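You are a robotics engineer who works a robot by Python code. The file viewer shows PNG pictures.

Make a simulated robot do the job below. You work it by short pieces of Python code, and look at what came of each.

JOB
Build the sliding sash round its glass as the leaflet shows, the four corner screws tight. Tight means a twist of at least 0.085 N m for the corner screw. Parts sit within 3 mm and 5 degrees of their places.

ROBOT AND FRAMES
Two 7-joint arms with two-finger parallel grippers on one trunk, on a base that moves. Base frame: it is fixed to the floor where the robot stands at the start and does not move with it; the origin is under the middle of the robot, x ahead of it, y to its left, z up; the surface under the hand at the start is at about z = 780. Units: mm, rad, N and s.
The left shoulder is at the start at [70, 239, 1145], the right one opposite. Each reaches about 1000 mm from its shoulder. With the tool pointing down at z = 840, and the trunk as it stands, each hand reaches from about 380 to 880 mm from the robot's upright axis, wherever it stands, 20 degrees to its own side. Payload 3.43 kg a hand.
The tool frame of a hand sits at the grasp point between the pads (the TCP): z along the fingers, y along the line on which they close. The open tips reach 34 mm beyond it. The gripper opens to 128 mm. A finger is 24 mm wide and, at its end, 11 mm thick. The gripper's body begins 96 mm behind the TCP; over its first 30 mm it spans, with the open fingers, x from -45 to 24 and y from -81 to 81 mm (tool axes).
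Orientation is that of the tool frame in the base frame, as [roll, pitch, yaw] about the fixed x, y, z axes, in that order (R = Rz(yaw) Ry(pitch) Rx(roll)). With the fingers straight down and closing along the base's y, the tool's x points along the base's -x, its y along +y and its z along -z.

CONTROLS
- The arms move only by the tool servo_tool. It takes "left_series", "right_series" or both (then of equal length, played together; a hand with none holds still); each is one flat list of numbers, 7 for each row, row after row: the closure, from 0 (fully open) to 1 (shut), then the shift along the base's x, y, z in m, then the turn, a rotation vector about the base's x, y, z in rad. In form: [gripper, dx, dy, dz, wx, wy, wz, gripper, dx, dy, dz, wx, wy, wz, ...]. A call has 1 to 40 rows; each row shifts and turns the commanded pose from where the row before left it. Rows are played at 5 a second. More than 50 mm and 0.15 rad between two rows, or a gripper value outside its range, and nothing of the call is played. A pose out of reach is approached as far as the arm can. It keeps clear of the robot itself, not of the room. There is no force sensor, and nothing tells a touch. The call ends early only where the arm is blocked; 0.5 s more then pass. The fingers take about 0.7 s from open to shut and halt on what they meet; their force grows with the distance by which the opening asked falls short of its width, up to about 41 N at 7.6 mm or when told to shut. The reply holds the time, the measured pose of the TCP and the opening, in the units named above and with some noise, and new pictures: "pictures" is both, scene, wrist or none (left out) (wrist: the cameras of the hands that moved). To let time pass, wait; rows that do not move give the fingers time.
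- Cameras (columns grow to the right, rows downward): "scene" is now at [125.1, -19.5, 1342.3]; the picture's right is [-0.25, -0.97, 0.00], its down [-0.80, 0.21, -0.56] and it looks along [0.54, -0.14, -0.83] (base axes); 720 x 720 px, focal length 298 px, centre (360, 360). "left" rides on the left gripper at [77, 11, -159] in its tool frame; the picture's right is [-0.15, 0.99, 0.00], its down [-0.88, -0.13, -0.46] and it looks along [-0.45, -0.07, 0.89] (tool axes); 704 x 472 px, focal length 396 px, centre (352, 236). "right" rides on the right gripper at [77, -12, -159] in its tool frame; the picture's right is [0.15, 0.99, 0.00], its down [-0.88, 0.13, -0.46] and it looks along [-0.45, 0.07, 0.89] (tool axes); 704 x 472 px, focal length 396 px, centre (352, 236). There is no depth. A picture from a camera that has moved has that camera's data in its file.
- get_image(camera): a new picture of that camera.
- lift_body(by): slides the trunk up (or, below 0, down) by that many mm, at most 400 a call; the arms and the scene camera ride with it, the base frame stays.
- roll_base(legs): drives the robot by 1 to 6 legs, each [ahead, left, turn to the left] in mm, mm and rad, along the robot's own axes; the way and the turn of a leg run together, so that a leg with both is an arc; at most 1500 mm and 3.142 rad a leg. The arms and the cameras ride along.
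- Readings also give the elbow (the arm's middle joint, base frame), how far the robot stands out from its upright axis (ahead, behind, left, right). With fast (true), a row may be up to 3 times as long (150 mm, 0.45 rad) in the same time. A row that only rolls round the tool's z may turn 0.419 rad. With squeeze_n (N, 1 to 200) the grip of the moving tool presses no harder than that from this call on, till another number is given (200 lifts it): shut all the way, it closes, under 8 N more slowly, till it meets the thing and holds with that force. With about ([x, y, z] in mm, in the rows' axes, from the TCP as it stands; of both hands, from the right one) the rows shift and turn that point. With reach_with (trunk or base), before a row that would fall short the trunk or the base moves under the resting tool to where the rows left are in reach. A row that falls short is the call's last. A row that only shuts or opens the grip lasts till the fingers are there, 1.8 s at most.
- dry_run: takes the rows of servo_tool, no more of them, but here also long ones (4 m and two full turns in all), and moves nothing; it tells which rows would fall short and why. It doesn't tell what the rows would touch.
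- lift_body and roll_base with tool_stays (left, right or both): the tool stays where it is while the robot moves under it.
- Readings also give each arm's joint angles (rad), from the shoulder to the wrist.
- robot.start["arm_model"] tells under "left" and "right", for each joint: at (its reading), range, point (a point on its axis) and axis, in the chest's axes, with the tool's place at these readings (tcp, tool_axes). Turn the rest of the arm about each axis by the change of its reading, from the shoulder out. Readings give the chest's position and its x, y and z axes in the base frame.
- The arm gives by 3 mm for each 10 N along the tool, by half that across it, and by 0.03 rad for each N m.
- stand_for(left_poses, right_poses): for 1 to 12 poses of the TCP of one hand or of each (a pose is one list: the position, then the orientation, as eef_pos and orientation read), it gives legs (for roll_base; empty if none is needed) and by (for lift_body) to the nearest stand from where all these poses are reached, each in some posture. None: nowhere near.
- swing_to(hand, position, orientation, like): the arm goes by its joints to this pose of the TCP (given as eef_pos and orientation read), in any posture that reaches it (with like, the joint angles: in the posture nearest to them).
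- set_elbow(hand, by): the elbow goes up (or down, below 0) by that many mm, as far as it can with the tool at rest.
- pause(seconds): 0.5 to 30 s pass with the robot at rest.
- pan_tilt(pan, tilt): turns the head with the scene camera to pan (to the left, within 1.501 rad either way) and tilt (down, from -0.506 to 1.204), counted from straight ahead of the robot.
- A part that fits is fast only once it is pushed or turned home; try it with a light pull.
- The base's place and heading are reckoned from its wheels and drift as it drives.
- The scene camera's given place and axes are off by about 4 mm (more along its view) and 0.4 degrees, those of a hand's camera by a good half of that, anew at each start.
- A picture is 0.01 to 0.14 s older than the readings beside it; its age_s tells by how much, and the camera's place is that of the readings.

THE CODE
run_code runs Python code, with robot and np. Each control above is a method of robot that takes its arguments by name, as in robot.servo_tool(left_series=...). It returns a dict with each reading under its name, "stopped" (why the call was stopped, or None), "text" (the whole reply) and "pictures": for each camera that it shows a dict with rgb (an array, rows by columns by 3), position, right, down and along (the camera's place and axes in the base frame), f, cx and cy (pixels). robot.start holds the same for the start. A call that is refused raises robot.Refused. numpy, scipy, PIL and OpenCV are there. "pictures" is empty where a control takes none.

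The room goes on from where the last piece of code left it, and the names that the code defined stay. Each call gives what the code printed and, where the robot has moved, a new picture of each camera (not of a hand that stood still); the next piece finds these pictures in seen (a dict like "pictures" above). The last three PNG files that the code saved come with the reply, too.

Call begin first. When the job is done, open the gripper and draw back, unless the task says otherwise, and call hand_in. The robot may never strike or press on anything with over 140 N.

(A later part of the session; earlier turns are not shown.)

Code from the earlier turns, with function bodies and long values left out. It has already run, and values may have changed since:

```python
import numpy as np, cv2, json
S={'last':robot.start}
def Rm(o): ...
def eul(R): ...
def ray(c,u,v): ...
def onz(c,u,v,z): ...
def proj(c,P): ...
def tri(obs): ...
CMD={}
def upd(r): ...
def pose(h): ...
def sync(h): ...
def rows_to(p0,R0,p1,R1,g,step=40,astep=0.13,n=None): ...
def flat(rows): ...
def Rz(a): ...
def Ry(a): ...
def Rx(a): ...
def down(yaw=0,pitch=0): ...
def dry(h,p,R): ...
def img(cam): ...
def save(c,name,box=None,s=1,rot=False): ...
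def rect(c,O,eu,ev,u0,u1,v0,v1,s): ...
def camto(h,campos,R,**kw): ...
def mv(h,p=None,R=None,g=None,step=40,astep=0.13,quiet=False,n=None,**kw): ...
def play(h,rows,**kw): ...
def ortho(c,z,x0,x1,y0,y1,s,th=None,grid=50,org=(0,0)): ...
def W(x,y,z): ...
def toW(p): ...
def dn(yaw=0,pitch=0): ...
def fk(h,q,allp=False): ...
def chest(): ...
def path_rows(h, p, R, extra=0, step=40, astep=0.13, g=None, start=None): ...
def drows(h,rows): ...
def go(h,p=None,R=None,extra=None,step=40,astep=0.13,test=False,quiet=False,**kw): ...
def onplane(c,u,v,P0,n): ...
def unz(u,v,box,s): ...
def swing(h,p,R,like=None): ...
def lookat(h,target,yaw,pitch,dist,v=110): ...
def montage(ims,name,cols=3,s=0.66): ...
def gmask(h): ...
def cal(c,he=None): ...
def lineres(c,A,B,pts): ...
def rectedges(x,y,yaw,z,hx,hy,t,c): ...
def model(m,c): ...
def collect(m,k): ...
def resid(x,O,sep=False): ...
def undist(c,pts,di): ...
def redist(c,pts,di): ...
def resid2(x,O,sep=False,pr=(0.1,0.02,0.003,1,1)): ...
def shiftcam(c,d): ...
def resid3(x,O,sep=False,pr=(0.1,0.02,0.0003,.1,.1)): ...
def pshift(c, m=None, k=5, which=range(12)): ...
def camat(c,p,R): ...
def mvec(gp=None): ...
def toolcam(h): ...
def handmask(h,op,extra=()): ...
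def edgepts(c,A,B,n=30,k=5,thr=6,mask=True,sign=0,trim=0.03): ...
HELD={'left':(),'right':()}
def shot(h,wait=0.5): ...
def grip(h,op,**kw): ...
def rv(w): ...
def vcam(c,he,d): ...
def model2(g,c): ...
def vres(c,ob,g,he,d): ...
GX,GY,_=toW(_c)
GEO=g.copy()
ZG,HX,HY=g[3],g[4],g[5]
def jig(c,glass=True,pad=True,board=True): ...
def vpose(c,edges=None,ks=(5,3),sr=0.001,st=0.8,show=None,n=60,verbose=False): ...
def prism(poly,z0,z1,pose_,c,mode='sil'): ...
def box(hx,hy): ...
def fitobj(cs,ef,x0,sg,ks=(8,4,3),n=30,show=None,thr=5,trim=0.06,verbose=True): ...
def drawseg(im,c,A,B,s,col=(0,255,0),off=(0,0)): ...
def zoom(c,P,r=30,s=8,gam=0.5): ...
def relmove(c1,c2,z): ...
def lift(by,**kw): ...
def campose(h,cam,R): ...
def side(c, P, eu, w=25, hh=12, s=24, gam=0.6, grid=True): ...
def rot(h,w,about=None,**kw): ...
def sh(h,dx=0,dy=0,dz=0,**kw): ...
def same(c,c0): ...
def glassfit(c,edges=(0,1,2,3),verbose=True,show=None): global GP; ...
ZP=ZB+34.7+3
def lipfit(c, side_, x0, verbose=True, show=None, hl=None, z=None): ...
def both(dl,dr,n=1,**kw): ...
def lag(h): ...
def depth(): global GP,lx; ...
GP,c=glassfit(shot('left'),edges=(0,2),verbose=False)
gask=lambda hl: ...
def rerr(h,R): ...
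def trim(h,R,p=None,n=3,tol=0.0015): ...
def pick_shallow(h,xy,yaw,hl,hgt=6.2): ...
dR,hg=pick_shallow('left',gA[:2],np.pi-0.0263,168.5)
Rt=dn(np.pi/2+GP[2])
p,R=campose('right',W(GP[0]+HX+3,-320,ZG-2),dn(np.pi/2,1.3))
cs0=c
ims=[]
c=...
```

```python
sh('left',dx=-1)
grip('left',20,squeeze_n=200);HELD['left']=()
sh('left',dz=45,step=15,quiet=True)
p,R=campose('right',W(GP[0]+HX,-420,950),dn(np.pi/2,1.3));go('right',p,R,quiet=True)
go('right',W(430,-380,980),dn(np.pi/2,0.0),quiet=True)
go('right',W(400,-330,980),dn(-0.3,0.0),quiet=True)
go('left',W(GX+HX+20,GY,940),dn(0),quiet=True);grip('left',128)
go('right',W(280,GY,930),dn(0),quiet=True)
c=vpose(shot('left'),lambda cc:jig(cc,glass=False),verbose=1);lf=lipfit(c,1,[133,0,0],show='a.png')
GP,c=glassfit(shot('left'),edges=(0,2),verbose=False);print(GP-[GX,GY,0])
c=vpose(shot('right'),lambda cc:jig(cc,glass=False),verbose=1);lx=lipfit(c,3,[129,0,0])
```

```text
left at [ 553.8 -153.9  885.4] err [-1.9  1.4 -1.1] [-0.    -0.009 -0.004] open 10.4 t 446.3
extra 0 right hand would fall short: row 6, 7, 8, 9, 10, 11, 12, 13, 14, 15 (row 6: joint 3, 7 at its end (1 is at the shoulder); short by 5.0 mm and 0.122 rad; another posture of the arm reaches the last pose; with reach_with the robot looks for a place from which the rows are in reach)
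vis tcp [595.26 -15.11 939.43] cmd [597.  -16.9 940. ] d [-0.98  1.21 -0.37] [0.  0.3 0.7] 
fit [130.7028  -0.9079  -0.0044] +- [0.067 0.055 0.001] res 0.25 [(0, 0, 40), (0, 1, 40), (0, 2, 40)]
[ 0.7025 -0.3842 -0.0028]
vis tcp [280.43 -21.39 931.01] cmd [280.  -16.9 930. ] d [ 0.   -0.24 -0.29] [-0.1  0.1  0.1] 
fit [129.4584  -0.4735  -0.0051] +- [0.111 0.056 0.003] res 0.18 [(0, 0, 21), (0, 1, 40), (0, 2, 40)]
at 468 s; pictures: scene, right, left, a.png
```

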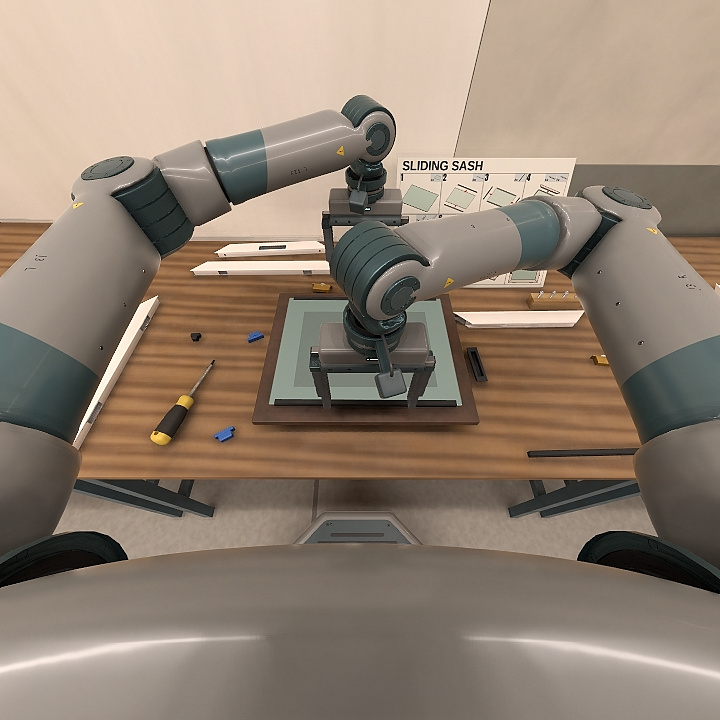

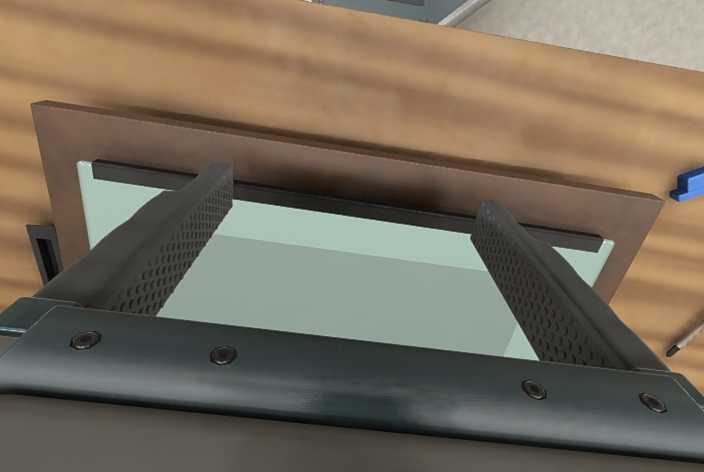

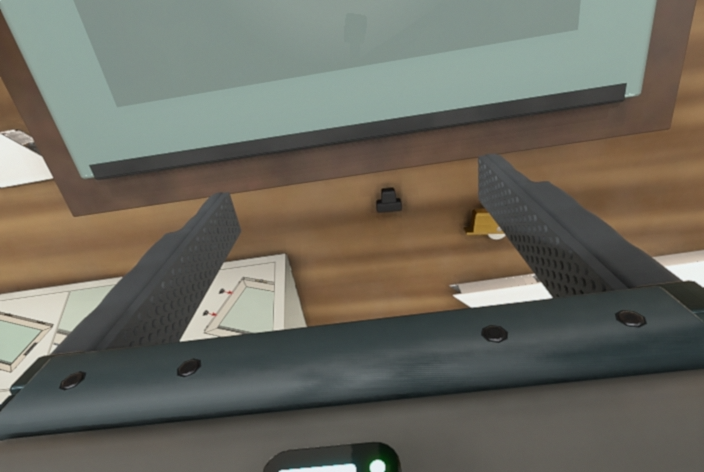

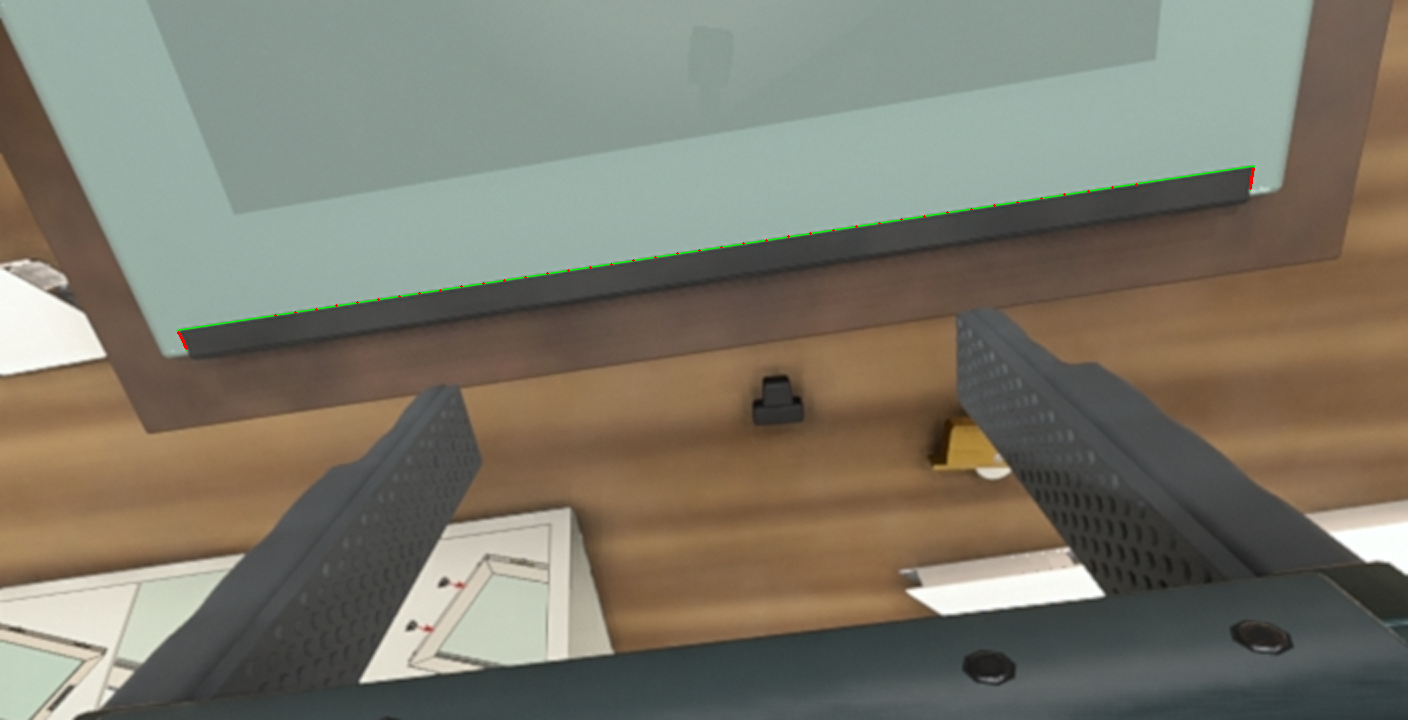

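```python
mv('left',W(598,GY-1,ZP+20),quiet=True);mv('left',W(597,GY-1,ZP+1),step=10)
mv('right',W(282,GY+4,ZP+20),quiet=True);mv('right',W(282,GY+4,ZP),step=10)
def far_depth():
    global lf
    cl=vpose(shot('left'),lambda cc:jig(cc,glass=False));lf=lipfit(cl,1,lf,verbose=False)
    cr=vpose(shot('right',0),lambda cc:jig(cc,glass=False))
    print('far lip',lf.round(3),'lag',lag('left'),lag('right'),'tcp',toW(cl['tcp'][0]).round(1),toW(cr['tcp'][0]).round(1))
for dl,dr in [(-4,5),(-2,2),(-2,2),(-2,2),(-2,2),(-2,2)]:
    both((dl,0,0),(dr,0,0));far_depth()
```

```text
left at [ 573.3 -157.9  876.3] err [-1.9  3.1 -1.9] [-0.001  0.004 -0.006] open 127.8 t 469.8
right at [270.4 -85.2 878. ] err [-0.2 -4.9  0.8] [-0.001 -0.001  0.006] open 127.6 t 471.4
far lip [130.703  -0.948  -0.004] lag [-1.3 -0.4 -0.1] [-0.4 -3.9 -0.2] tcp [591.7 -16.8 877.6] [286.6 -16.9 876.7]
far lip [130.702  -0.992  -0.004] lag [ 0.5 -0.5  0. ] [-2.2 -3.8 -0.1] tcp [591.5 -16.7 877.7] [286.8 -16.9 876.9]
far lip [130.714  -0.919  -0.004] lag [ 2.1 -0.3  0.1] [-3.8 -3.6  0.7] tcp [591.3 -16.7 877.7] [287.2 -17.3 877. ]
far lip [130.596  -0.663  -0.002] lag [ 4.3  1.9 -1.1] [-5.7 -3.8  0.7] tcp [590.9 -16.3 877.8] [287.3 -17.3 877.2]
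far lip [130.592  -0.369  -0.002] lag [ 6.   2.1 -1.1] [-7.7 -3.8  0.8] tcp [590.7 -16.  877.8] [287.3 -17.4 877.1]
far lip [130.3     0.31    0.002] lag [ 7.5  1.9 -0.7] [-9.6 -4.   0.9] tcp [590.1 -15.5 878. ] [287.4 -17.4 877.5]
at 477 s; pictures: scene, right, left
```

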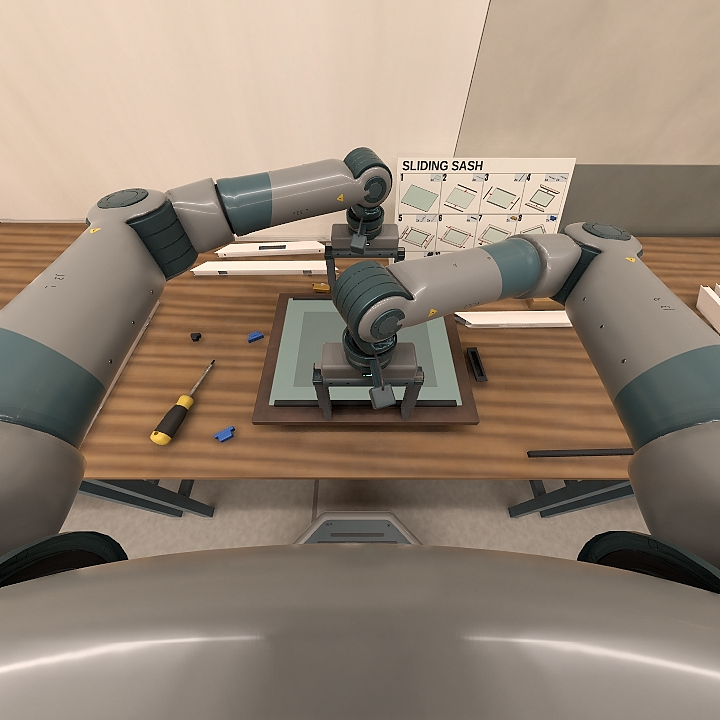

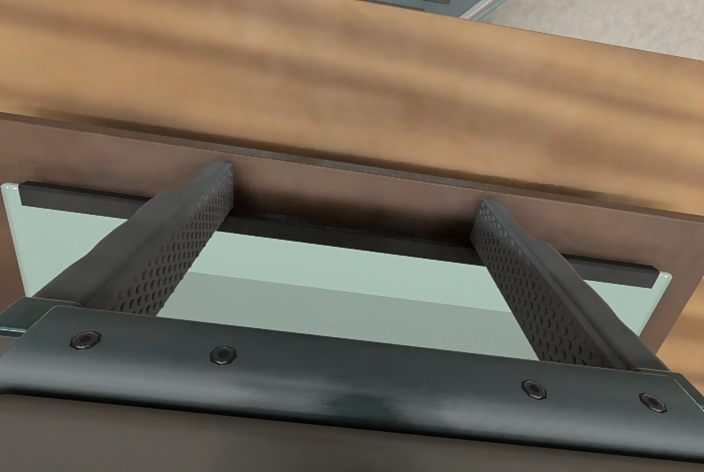

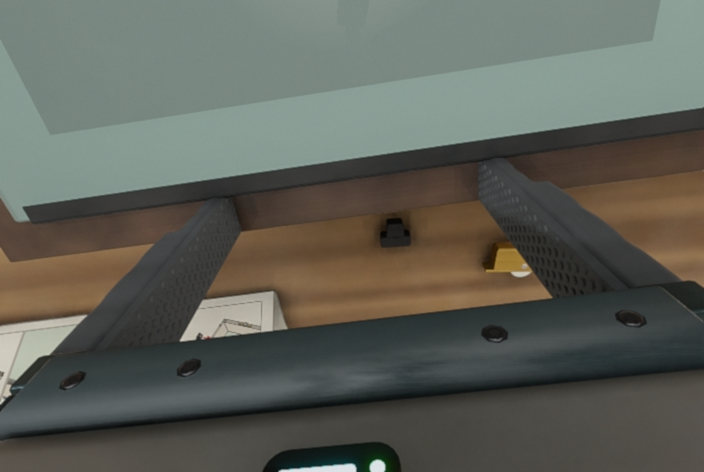

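```python
both((12,0,0),(-12,0,0),n=2);both((0,0,60),(0,0,60),n=3)
go('right',W(430,-380,980),dn(0),quiet=True)
def glass2(c,verbose=True,show=None,gask=(1,3)):
    # glass pose from its bare edges and bare corners
    global GP
    c=vpose(c,lambda cc:jig(cc,glass=False))
    def ef(x,cc):
        E=rectedges(x[0],x[1],x[2],ZG-0.5,HX,HY,GEO[6]-1,cc);out=[]
        for i,(A,B,f) in enumerate(E):
            u=(B-A)/np.linalg.norm(B-A)
            if i in gask: out+=[(A+u*2,A+u*7),(B-u*7,B-u*2)]
            else: out.append((A+u*12,B-u*12))
        return out
    x=fitobj([c],ef,GP,[5,5,.03],ks=(6,4,3),n=20,verbose=verbose,show=show);return x,c
go('left',W(GX,GY,1080),dn(np.pi/2),quiet=True);c=shot('left')
GP,c=glass2(c);print(GP-[GX,GY,0]);lf=lipfit(c,1,lf);lx=lipfit(c,3,lx);print('depths',HX+GP[0]-GX-lf[0],HX-GP[0]+GX-lx[0])
ims=[]
for X in (GX+HX,GX-HX):
    go('left',W(X,GY+HY+30,900),dn(np.pi/2),quiet=True);c=vpose(shot('left'),lambda cc:jig(cc,glass=False))
    ims.append(ortho(c,ZG+0.5,X-20,X+20,GY+HY-30,GY+HY+10,15,grid=5))
save(np.hstack(ims),'a.png')
```

```text
fit [439.5125 -16.4182   0.0039] +- [0.57  0.218 0.003] res 0.13 [(0, 2, 20), (0, 3, 20), (0, 4, 20)]
[1.0248 0.4544 0.0039]
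fit [130.617   -0.0171   0.0009] +- [0.143 0.154 0.002] res 0.04 [(0, 0, 27), (0, 1, 40)]
fit [129.4415   0.3607   0.0016] +- [0.164 0.148 0.004] res 0.05 [(0, 0, 18), (0, 2, 40)]
depths 8.956129603942031 8.08197709208443
extra 0 left hand would fall short: row 7 (row 7: joint 4 at its end (1 is at the shoulder); short by 10.0 mm and 0.0 rad; the last pose is in reach with the trunk moved by -100.0 mm; with reach_with the robot looks for a place from which the rows are in reach)
extra -1 left hand would fall short: row 13, 14, 15, 16, 17, 18, 19, 20, 21, 22, 23, 24, 25 (row 13: joint 6, 7 at its end (1 is at the shoulder); short by 3.0 mm and 0.052 rad; the last pose is in reach with the trunk moved by -100.0 mm; with reach_with the robot looks for a place from which the rows are in reach)
Traceback (most recent call last):
  File "code61", line 20, in <module>
    go('left',W(X,GY+HY+30,900),dn(np.pi/2),quiet=True);c=vpose(shot('left'),lambda cc:jig(cc,glass=False))
    ~~^^^^^^^^^^^^^^^^^^^^^^^^^^^^^^^^^^^^^^^^^^^^^^^^^
  File "code15", line 34, in go
    raise RuntimeError('not in reach')
RuntimeError: not in reach
at 490 s; pictures: scene, right, left
```

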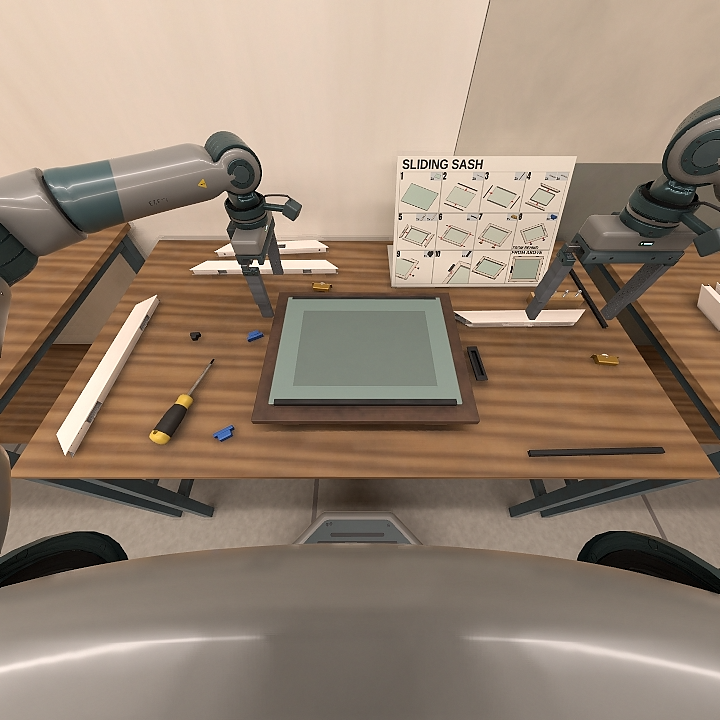

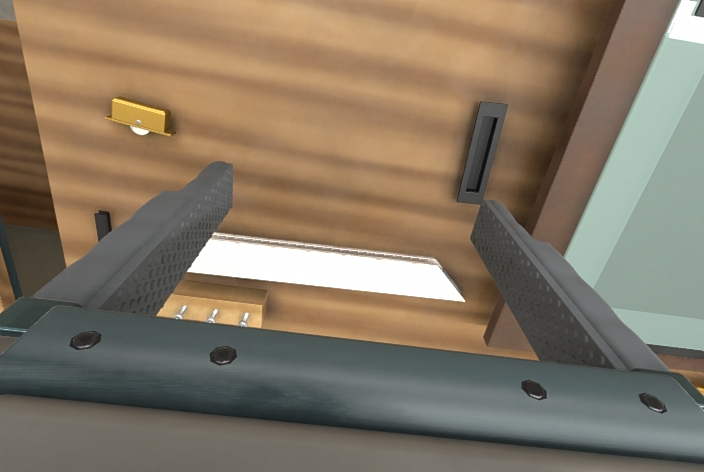

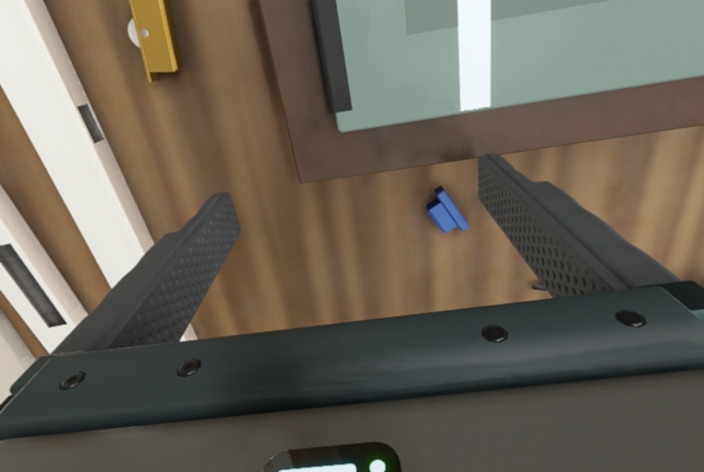

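```python
ims=[ortho(c,ZG+0.5,GX+HX-20,GX+HX+20,GY+HY-30,GY+HY+10,12,grid=5)]
for X,Y,yaw in [(GX-HX,GY+HY-10,0),(GX+HX,GY+HY-10,0)]:
    p,R=campose('left',W(X-5,Y,1055),dn(yaw));go('left',p,R,quiet=True);c=vpose(shot('left'),lambda cc:jig(cc,glass=False))
    ims.append(ortho(c,ZG+0.5,X-20,X+20,GY+HY-30,GY+HY+10,12,grid=5))
save(np.hstack(ims),'a.png')
```

```text
at 496 s; pictures: scene, left, a.png
```

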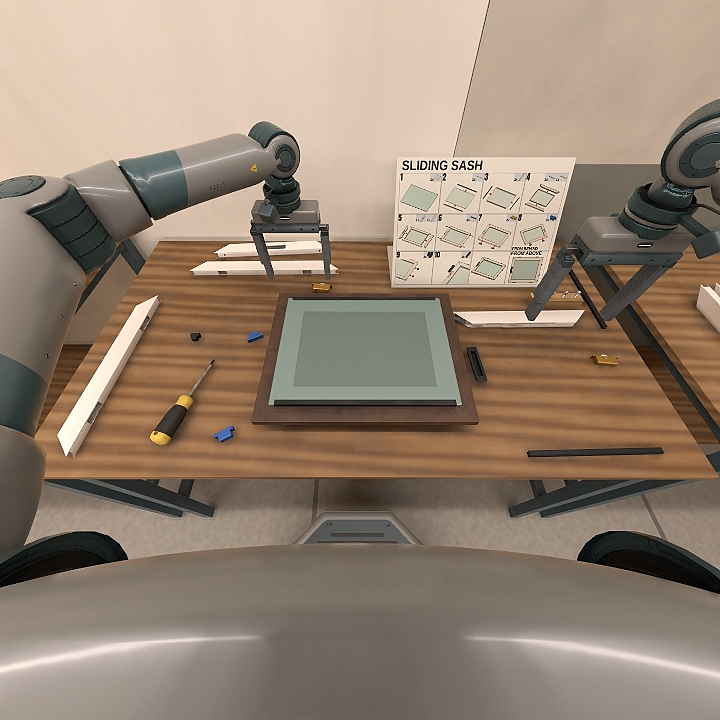

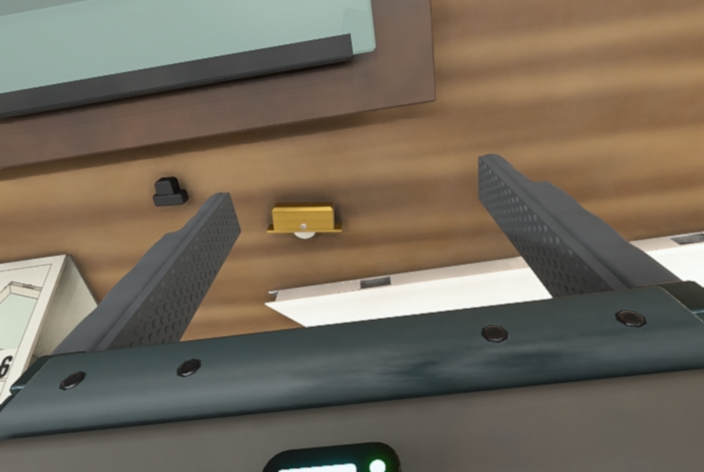

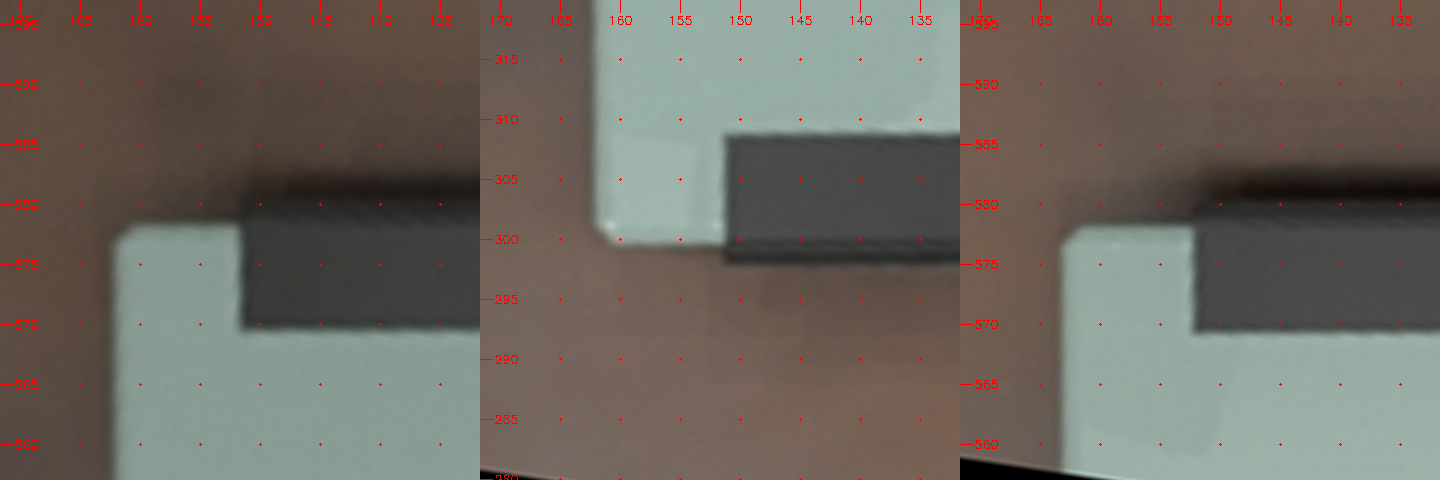

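```python
def goto_vis(h,target,R,edges=None,n=3,tol=0.4,axes=(1,1,1),verbose=False):
    edges=(lambda cc:jig(cc,glass=False)) if edges is None else edges
    for i in range(n):
        c=vpose(shot(h),edges);e=(np.array(target)-toW(c['tcp'][0]))*axes
        if verbose: print('  vis err',e.round(2))
        if np.abs(e).max()<tol or i==n-1: break
        sh(h,*e,quiet=True)
    return c,e
go('left',W(574.9,GY+HY-40,920),dn(np.pi/2),quiet=True);grip('left',24)
mv('left',W(574.9+1,GY+HY-40,ZG+34.7+6),step=10,quiet=True)
c,e=goto_vis('left',[574.7,GY+HY-40,ZG+34.7+4],None,verbose=True)
sh('left',dz=-4+e[2]);c=vpose(shot('left'),lambda cc:jig(cc,glass=False),verbose=1)
print(grip('left',0,squeeze_n=8));ims=[]
for i in range(3):
    c=vpose(shot('left'),lambda cc:jig(cc,glass=False),verbose=1);print(lag('left'),c['open'])
    ims.append(ortho(c,ZG+0.5,GX+HX-20,GX+HX+20,GY+HY-20,GY+HY+20,12,grid=5))
    if i<2: sh('left',dx=2.5,quiet=True)
save(np.hstack(ims),'a.png')
```

```text
vis err [ 2.38 -0.15 -3.21]
  vis err [-0.59  0.08  0.85]
  vis err [ 0.27 -0.17 -0.2 ]
left at [587.4 -18.7 884.8] err [-2.6  2.3  0.1] [-0.002 -0.002 -0.002] open 23.8 t 504.6
vis tcp [574.29 121.3  886.52] cmd [577.7 121.6 884.7] d [-0.36 -1.88  1.72] [ 0.7  0.9 -1. ] 
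10.6
vis tcp [574.28 120.66 886.44] cmd [577.7 121.6 884.7] d [ 1.61 -0.9   2.44] [0.7 0.1 0.4] 
[-5.  -0.  -0.7] 10.6
vis tcp [574.74 121.35 885.46] cmd [580.2 121.6 884.7] d [ 1.77 -0.28  1.36] [ 0.4  0.3 -0.5] 
[-7.2  0.  -0.6] 10.7
vis tcp [579.78 121.25 886.21] cmd [582.7 121.6 884.7] d [ 0.43 -0.    1.41] [ 0.4  0.2 -0.3] 
[-3.3 -0.3  0.1] 10.6
at 509 s; pictures: scene, left, a.png
```

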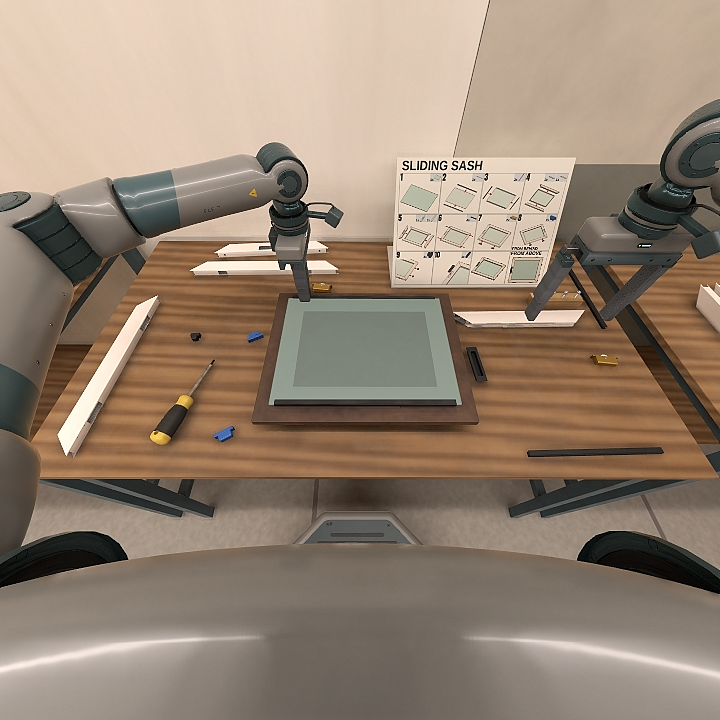

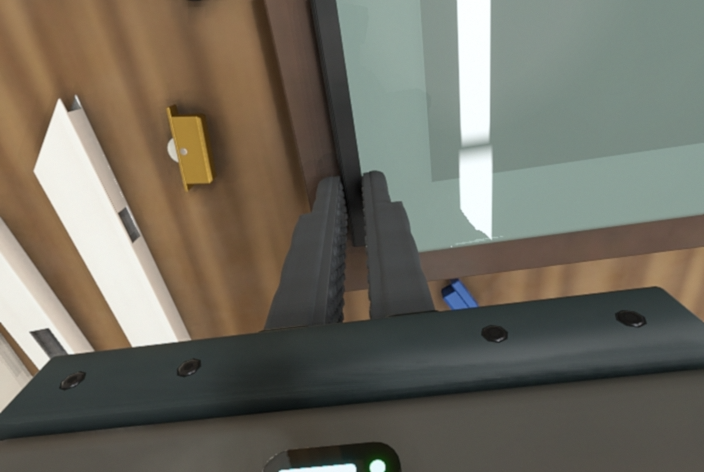

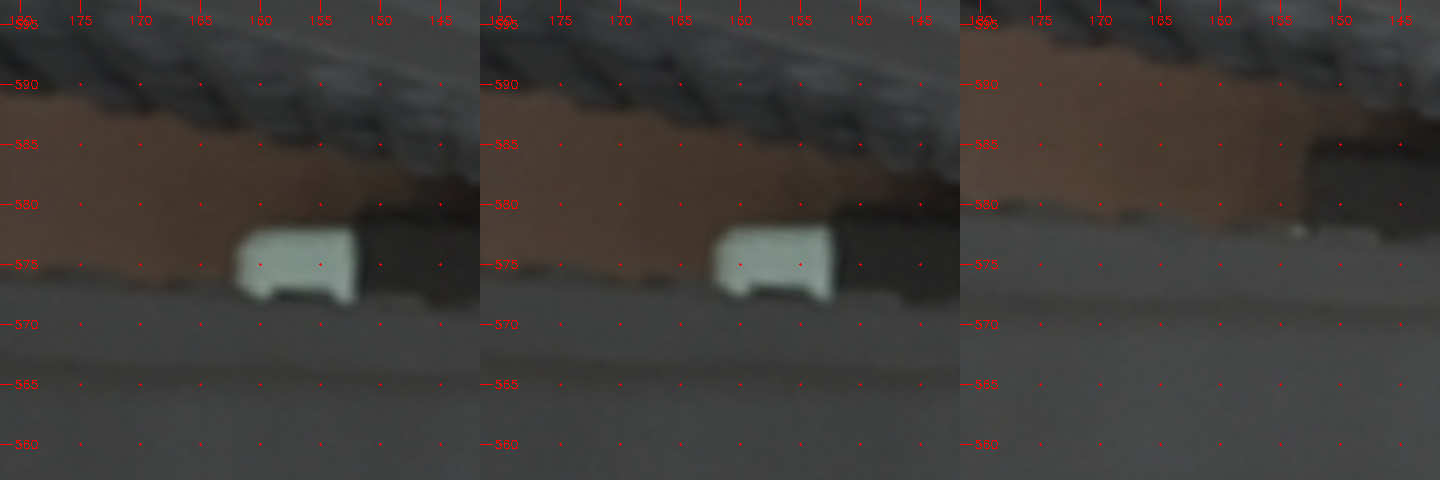

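```python
ims=[]
for i in range(8):
    sh('left',dx=-1.5,quiet=True)
    c=vpose(shot('left'),lambda cc:jig(cc,glass=False));l=lipfit(c,1,[toW(c['tcp'][0])[0]-GX-5.3,0,0],verbose=False)
    print(toW(c['tcp'][0]).round(2),'lag',(toW(c['tcp'][0]-CMD['left'][0])).round(1),rerr('left',CMD['left'][1]).round(3),c['open'],l.round(3))
    ims.append(ortho(c,ZG+0.5,GX+HX-10,GX+HX+15,GY+HY-20,GY+HY+8,12,grid=5))
montage(ims,'a.png',cols=4,s=1)
```

```text
[578.13 121.85 885.47] lag [-3.1  0.3  0.8] [ 0.003 -0.001 -0.005] 10.6 [133.754   0.001  -0.005]
[577.34 121.32 886.07] lag [-2.3 -0.3  1.4] [ 0.004 -0.002 -0.004] 10.6 [133.14    0.001  -0.004]
[575.66 121.26 886.51] lag [-2.5 -0.3  1.8] [ 0.002 -0.003 -0.004] 10.6 [131.491   0.001  -0.004]
[574.18 121.35 886.44] lag [-2.5 -0.2  1.7] [ 0.002 -0.003 -0.002] 10.6 [130.449  -0.     -0.001]
[573.81 121.37 886.54] lag [-1.4 -0.2  1.8] [ 0.002 -0.006 -0.001] 10.6 [130.369  -0.     -0.   ]
[572.23 121.99 886.15] lag [-1.5  0.4  1.4] [ 0.004 -0.006 -0.001] 10.6 [129.449   0.002   0.005]
[570.49 122.08 886.79] lag [-1.7  0.5  2.1] [ 0.002 -0.01   0.002] 10.6 [128.355   0.005   0.008]
[570.11 122.32 886.29] lag [-0.6  0.7  1.6] [ 0.004 -0.01   0.002] 10.6 [128.081   0.006   0.009]
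at 516 s; pictures: scene, left, a.png
```

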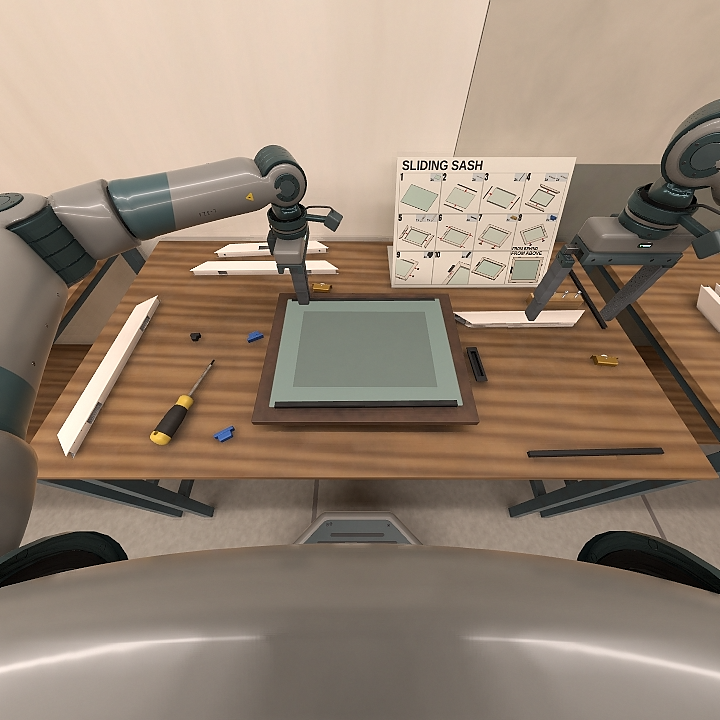

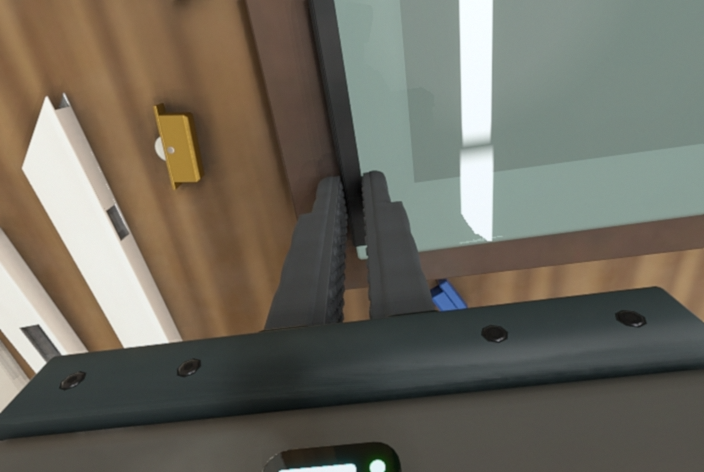

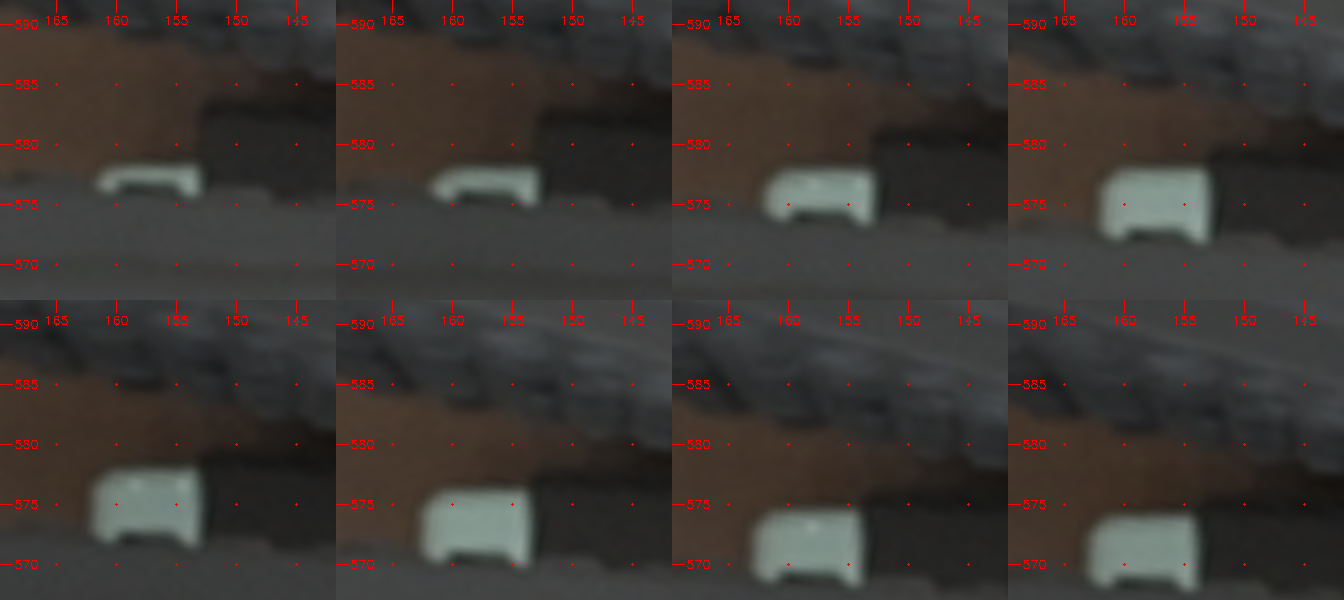

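```python
ims=[];sh('left',dz=1.0,quiet=True)
for i in range(4):
    sh('left',dx=1.7,quiet=True)
    c=vpose(shot('left'),lambda cc:jig(cc,glass=False));l=lipfit(c,1,[toW(c['tcp'][0])[0]-GX-5.3,0,0],verbose=False)
    print(toW(c['tcp'][0]).round(2),'lag',(toW(c['tcp'][0]-CMD['left'][0])).round(1),rerr('left',CMD['left'][1]).round(3),c['open'],l.round(3))
    ims.append(ortho(c,ZG+0.5,GX+HX-10,GX+HX+15,GY+HY-20,GY+HY+8,12,grid=5))
montage(ims,'a.png',cols=4,s=1)
```

```text
[569.26 122.29 886.33] lag [-3.1  0.7  0.6] [ 0.004 -0.004  0.001] 10.7 [127.394   0.008   0.012]
[570.57 121.94 885.75] lag [-3.5  0.3  0. ] [ 0.003 -0.001 -0.001] 10.7 [128.031   0.004   0.008]
[572.76 122.14 885.78] lag [-3.   0.5  0.1] [ 0.003 -0.001 -0.003] 10.6 [129.219   0.      0.001]
[574.48 121.76 885.79] lag [-3.   0.2  0.1] [ 0.003 -0.001 -0.003] 10.6 [130.283   0.001  -0.004]
at 521 s; pictures: scene, left, a.png
```

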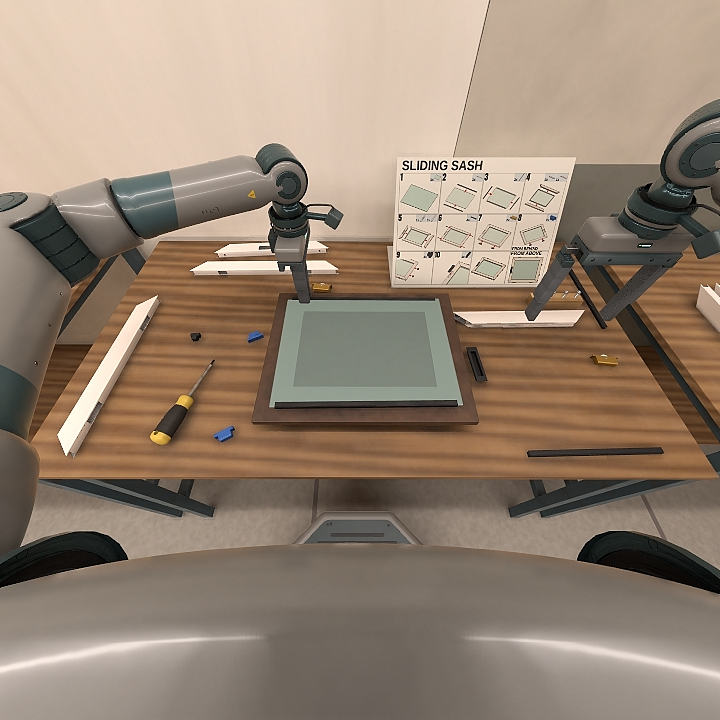

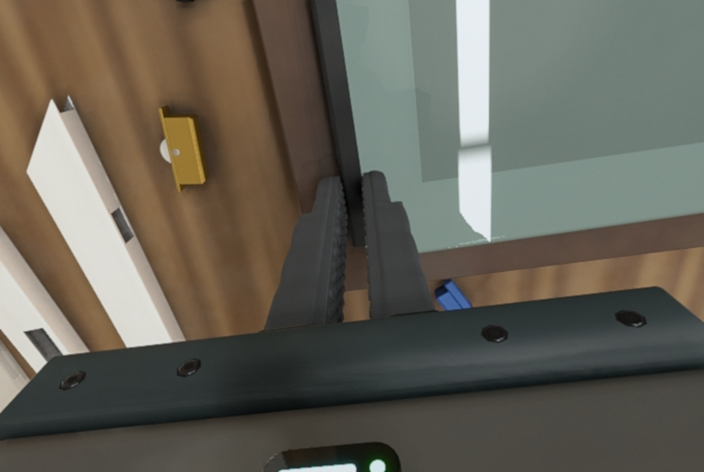

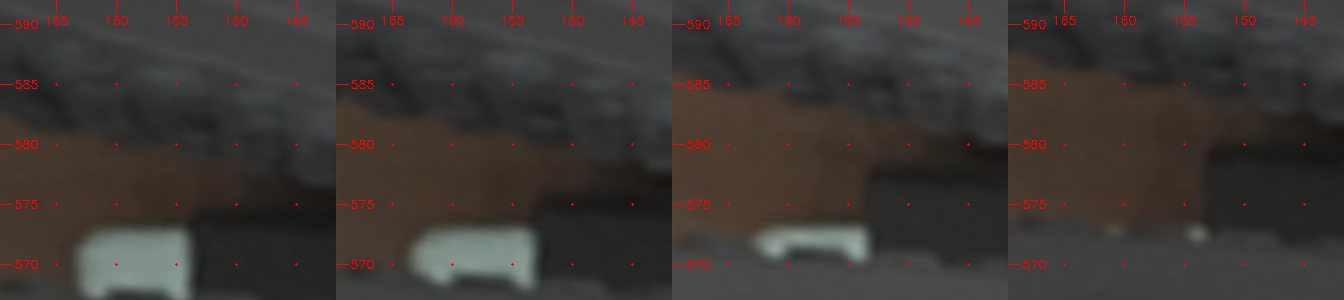

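```python
sh('left',dx=-5.5,step=2,quiet=True)
grip('left',20,squeeze_n=200);sh('left',dz=45,step=15,quiet=True)
go('left',W(GX+HX+20,GY,940),dn(0),quiet=True);grip('left',128)
go('right',W(280,GY,930),dn(0),quiet=True)
c=vpose(shot('left'),lambda cc:jig(cc,glass=False),verbose=1);lf=lipfit(c,1,[129,0,0.01],show='a.png')
mv('left',W(598,GY-1,ZP+20),quiet=True);mv('left',W(597,GY-1,ZP+1),step=10)
mv('right',W(278,GY+4,ZP+20),quiet=True);mv('right',W(278,GY+4,ZP),step=10)
def far_depth():
    global lf
    cl=vpose(shot('left'),lambda cc:jig(cc,glass=False));lf=lipfit(cl,1,lf,verbose=False)
    print('far lip',lf.round(3),'lag',lag('left'),lag('right'),'rot',rerr('left',CMD['left'][1]).round(3),rerr('right',CMD['right'][1]).round(3),'tcp',toW(cl['tcp'][0]).round(1))
for dl,dr in [(-2,5),(-2,4),(-2,3),(-3,3),(-3,3),(-3,3),(-2,2)]:
    both((dl,0,0),(dr,0,0));far_depth()
```

```text
vis tcp [592.89 -15.25 939.18] cmd [597.  -16.9 940. ] d [ 0.16 -0.64 -0.02] [-0.2  0.3  0.7] 
fit [127.2627   1.0011   0.0136] +- [0.067 0.059 0.001] res 0.36 [(0, 0, 40), (0, 1, 40), (0, 2, 40)]
left at [ 572.3 -158.8  878. ] err [-2.9  2.2 -0.2] [-0.004  0.005 -0.004] open 127.2 t 533.6
right at [266.  -84.7 878.5] err [-0.7 -5.3  1.3] [0.001 0.003 0.004] open 127.7 t 535.1
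far lip [127.249   1.256   0.013] lag [-4.4  0.9 -0.3] [ 0.6 -5.5  2.1] rot [-0.006  0.002 -0.004] [-0.002  0.005  0.006] tcp [591.2 -17.5 877.8]
far lip [127.377   1.751   0.013] lag [-3.3  0.4  0.2] [-3.6 -3.2  1.8] rot [-0.007  0.001  0.001] [-0.     0.013  0.013] tcp [589.3 -16.9 878.3]
far lip [128.355   1.451   0.01 ] lag [-1.2  0.3  0.3] [-6.  -4.1  0.9] rot [-0.007 -0.006  0.008] [0.001 0.021 0.01 ] tcp [589.3 -16.9 878.5]
far lip [128.393   1.431   0.011] lag [1.3 0.4 0.5] [-6.9 -5.2  1.6] rot [-0.008 -0.015  0.009] [0.001 0.03  0.011] tcp [588.9 -16.8 878.5]
far lip [128.748   1.762   0.012] lag [3.6 2.3 0.6] [-9.7 -4.9  1.2] rot [-0.006 -0.028  0.011] [0.002 0.041 0.013] tcp [588.8 -16.5 878.7]
far lip [129.238   2.512   0.016] lag [ 6.9  1.6 -0.1] [-13.1  -5.    0.6] rot [-0.007 -0.041  0.015] [0.002 0.05  0.015] tcp [588.9 -15.6 878.9]
far lip [129.628   2.658   0.017] lag [8.8 2.  0.1] [-14.8  -5.    0.6] rot [-0.006 -0.047  0.016] [0.003 0.055 0.018] tcp [589.2 -15.9 878.5]
at 542 s; pictures: scene, right, left, a.png
```

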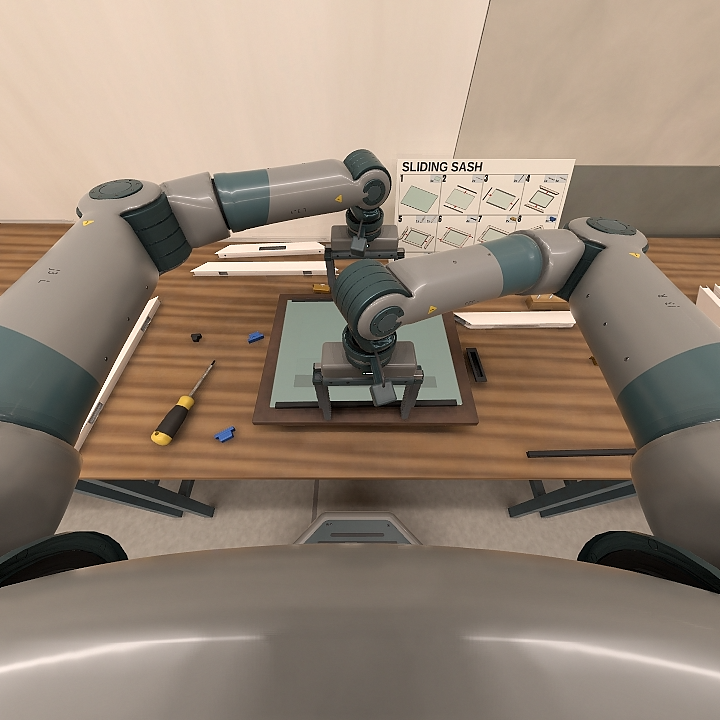

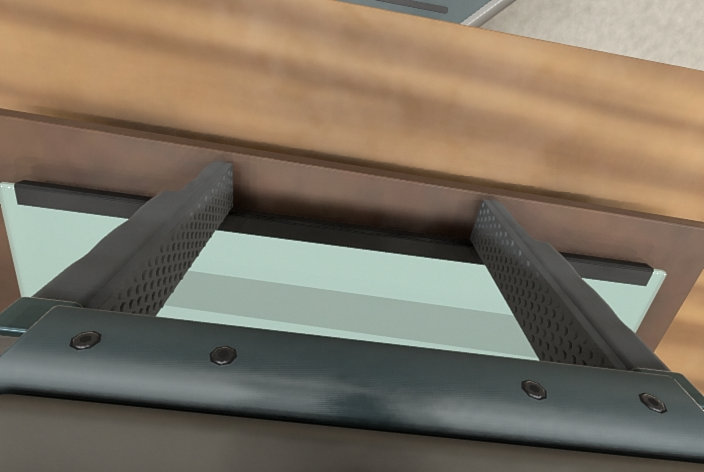

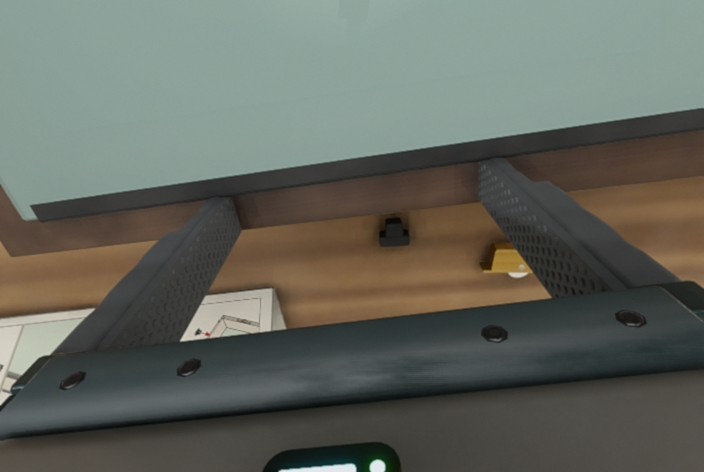

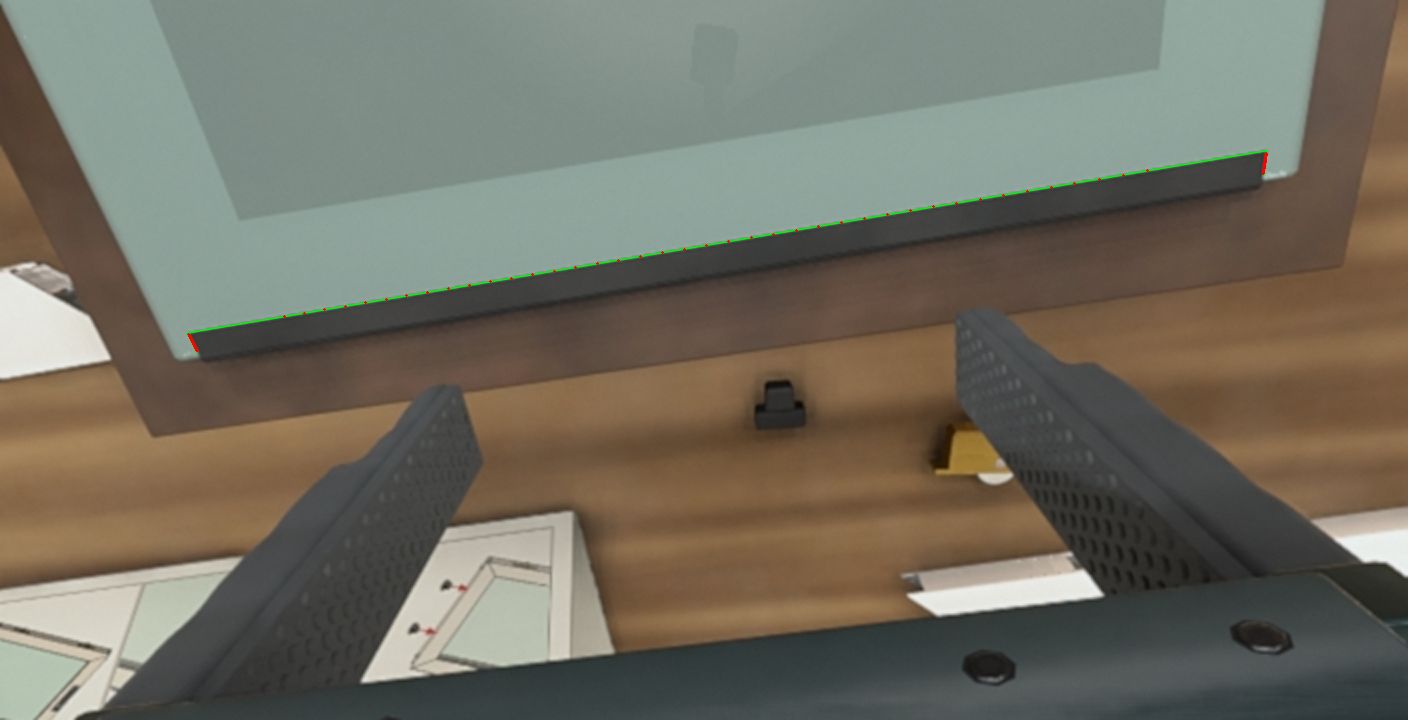

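```python
both((16,0,0),(-18,0,0),n=4);both((0,0,60),(0,0,60),n=3)
go('right',W(430,-380,980),dn(0),quiet=True)
go('left',W(590,GY,940),dn(0),quiet=True)
c=vpose(shot('left'),lambda cc:jig(cc,glass=False),verbose=1);lf=lipfit(c,1,[129,2,0.015])
def corners(c,side_=1):
    X=GX+HX*(1 if side_==1 else -1)
    return np.hstack([ortho(c,ZG+0.5,X-15,X+15,Y-15,Y+15,10,grid=5) for Y in (GY+HY-5,GY-HY+5)])
ims=[corners(c)]
xg=GX+lf[0]+5.0
go('left',W(xg,GY,920),dn(np.pi/2+lf[2]),quiet=True);grip('left',24)
mv('left',W(xg+2.5,GY,ZG+34.7+5),step=10,quiet=True)
c,e=goto_vis('left',[xg,GY,ZG+34.7+4],None,axes=(1,0,1),verbose=True)
sh('left',dz=-3.5+e[2]);c=vpose(shot('left'),lambda cc:jig(cc,glass=False),verbose=1)
print(grip('left',0,squeeze_n=8))
for i in range(4):
    c=vpose(shot('left'),lambda cc:jig(cc,glass=False));l=lipfit(c,1,[toW(c['tcp'][0])[0]-GX-5.3,0,0.015],verbose=False)
    print(toW(c['tcp'][0]).round(2),'lag',(toW(c['tcp'][0]-CMD['left'][0])).round(1),rerr('left',CMD['left'][1]).round(3),c['open'],l.round(3))
    if i<3: sh('left',dx=2,quiet=True)
grip('left',20,squeeze_n=200);sh('left',dz=45,step=15,quiet=True)
go('left',W(590,GY,940),dn(0),quiet=True);grip('left',128)
c=vpose(shot('left'),lambda cc:jig(cc,glass=False));ims.append(corners(c));save(np.vstack(ims),'a.png')
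```

```text
vis tcp [586.89 -16.87 939.38] cmd [590.  -16.9 940. ] d [-0.35  0.55  0.88] [ 0.5 -0.2  1.6] 
fit [129.476    2.9608   0.017 ] +- [0.069 0.056 0.001] res 0.27 [(0, 0, 40), (0, 1, 40), (0, 2, 40)]
  vis err [ 1.18 -0.   -0.61]
  vis err [ 0.18  0.   -0.72]
  vis err [ 0.34 -0.   -0.5 ]
left at [ 552.2 -154.6  885.9] err [-3.6  0.6  1. ] [ 0.004 -0.002 -0.006] open 24.3 t 558.1
vis tcp [572.65 -17.2  885.79] cmd [576.8 -16.9 884.9] d [-0.53 -0.   -0.11] [-0.   0.   0.1] 
10.6
[573.52 -17.25 884.84] lag [-3.3 -0.4 -0.1] [ 0.001 -0.004 -0.005] 10.5 [129.975   0.001   0.014]
[573.68 -17.32 884.75] lag [-5.1 -0.4 -0.2] [ 0.003  0.001 -0.004] 10.6 [129.932   0.      0.016]
[576.54 -17.35 885.41] lag [-4.3 -0.5  0.5] [ 0.001 -0.003 -0.005] 10.5 [132.953   0.001   0.013]
[578.57 -17.74 884.55] lag [-4.3 -0.9 -0.4] [ 0.002 -0.003 -0.005] 10.5 [134.939   0.001   0.013]
at 569 s; pictures: scene, right, left, a.png
```

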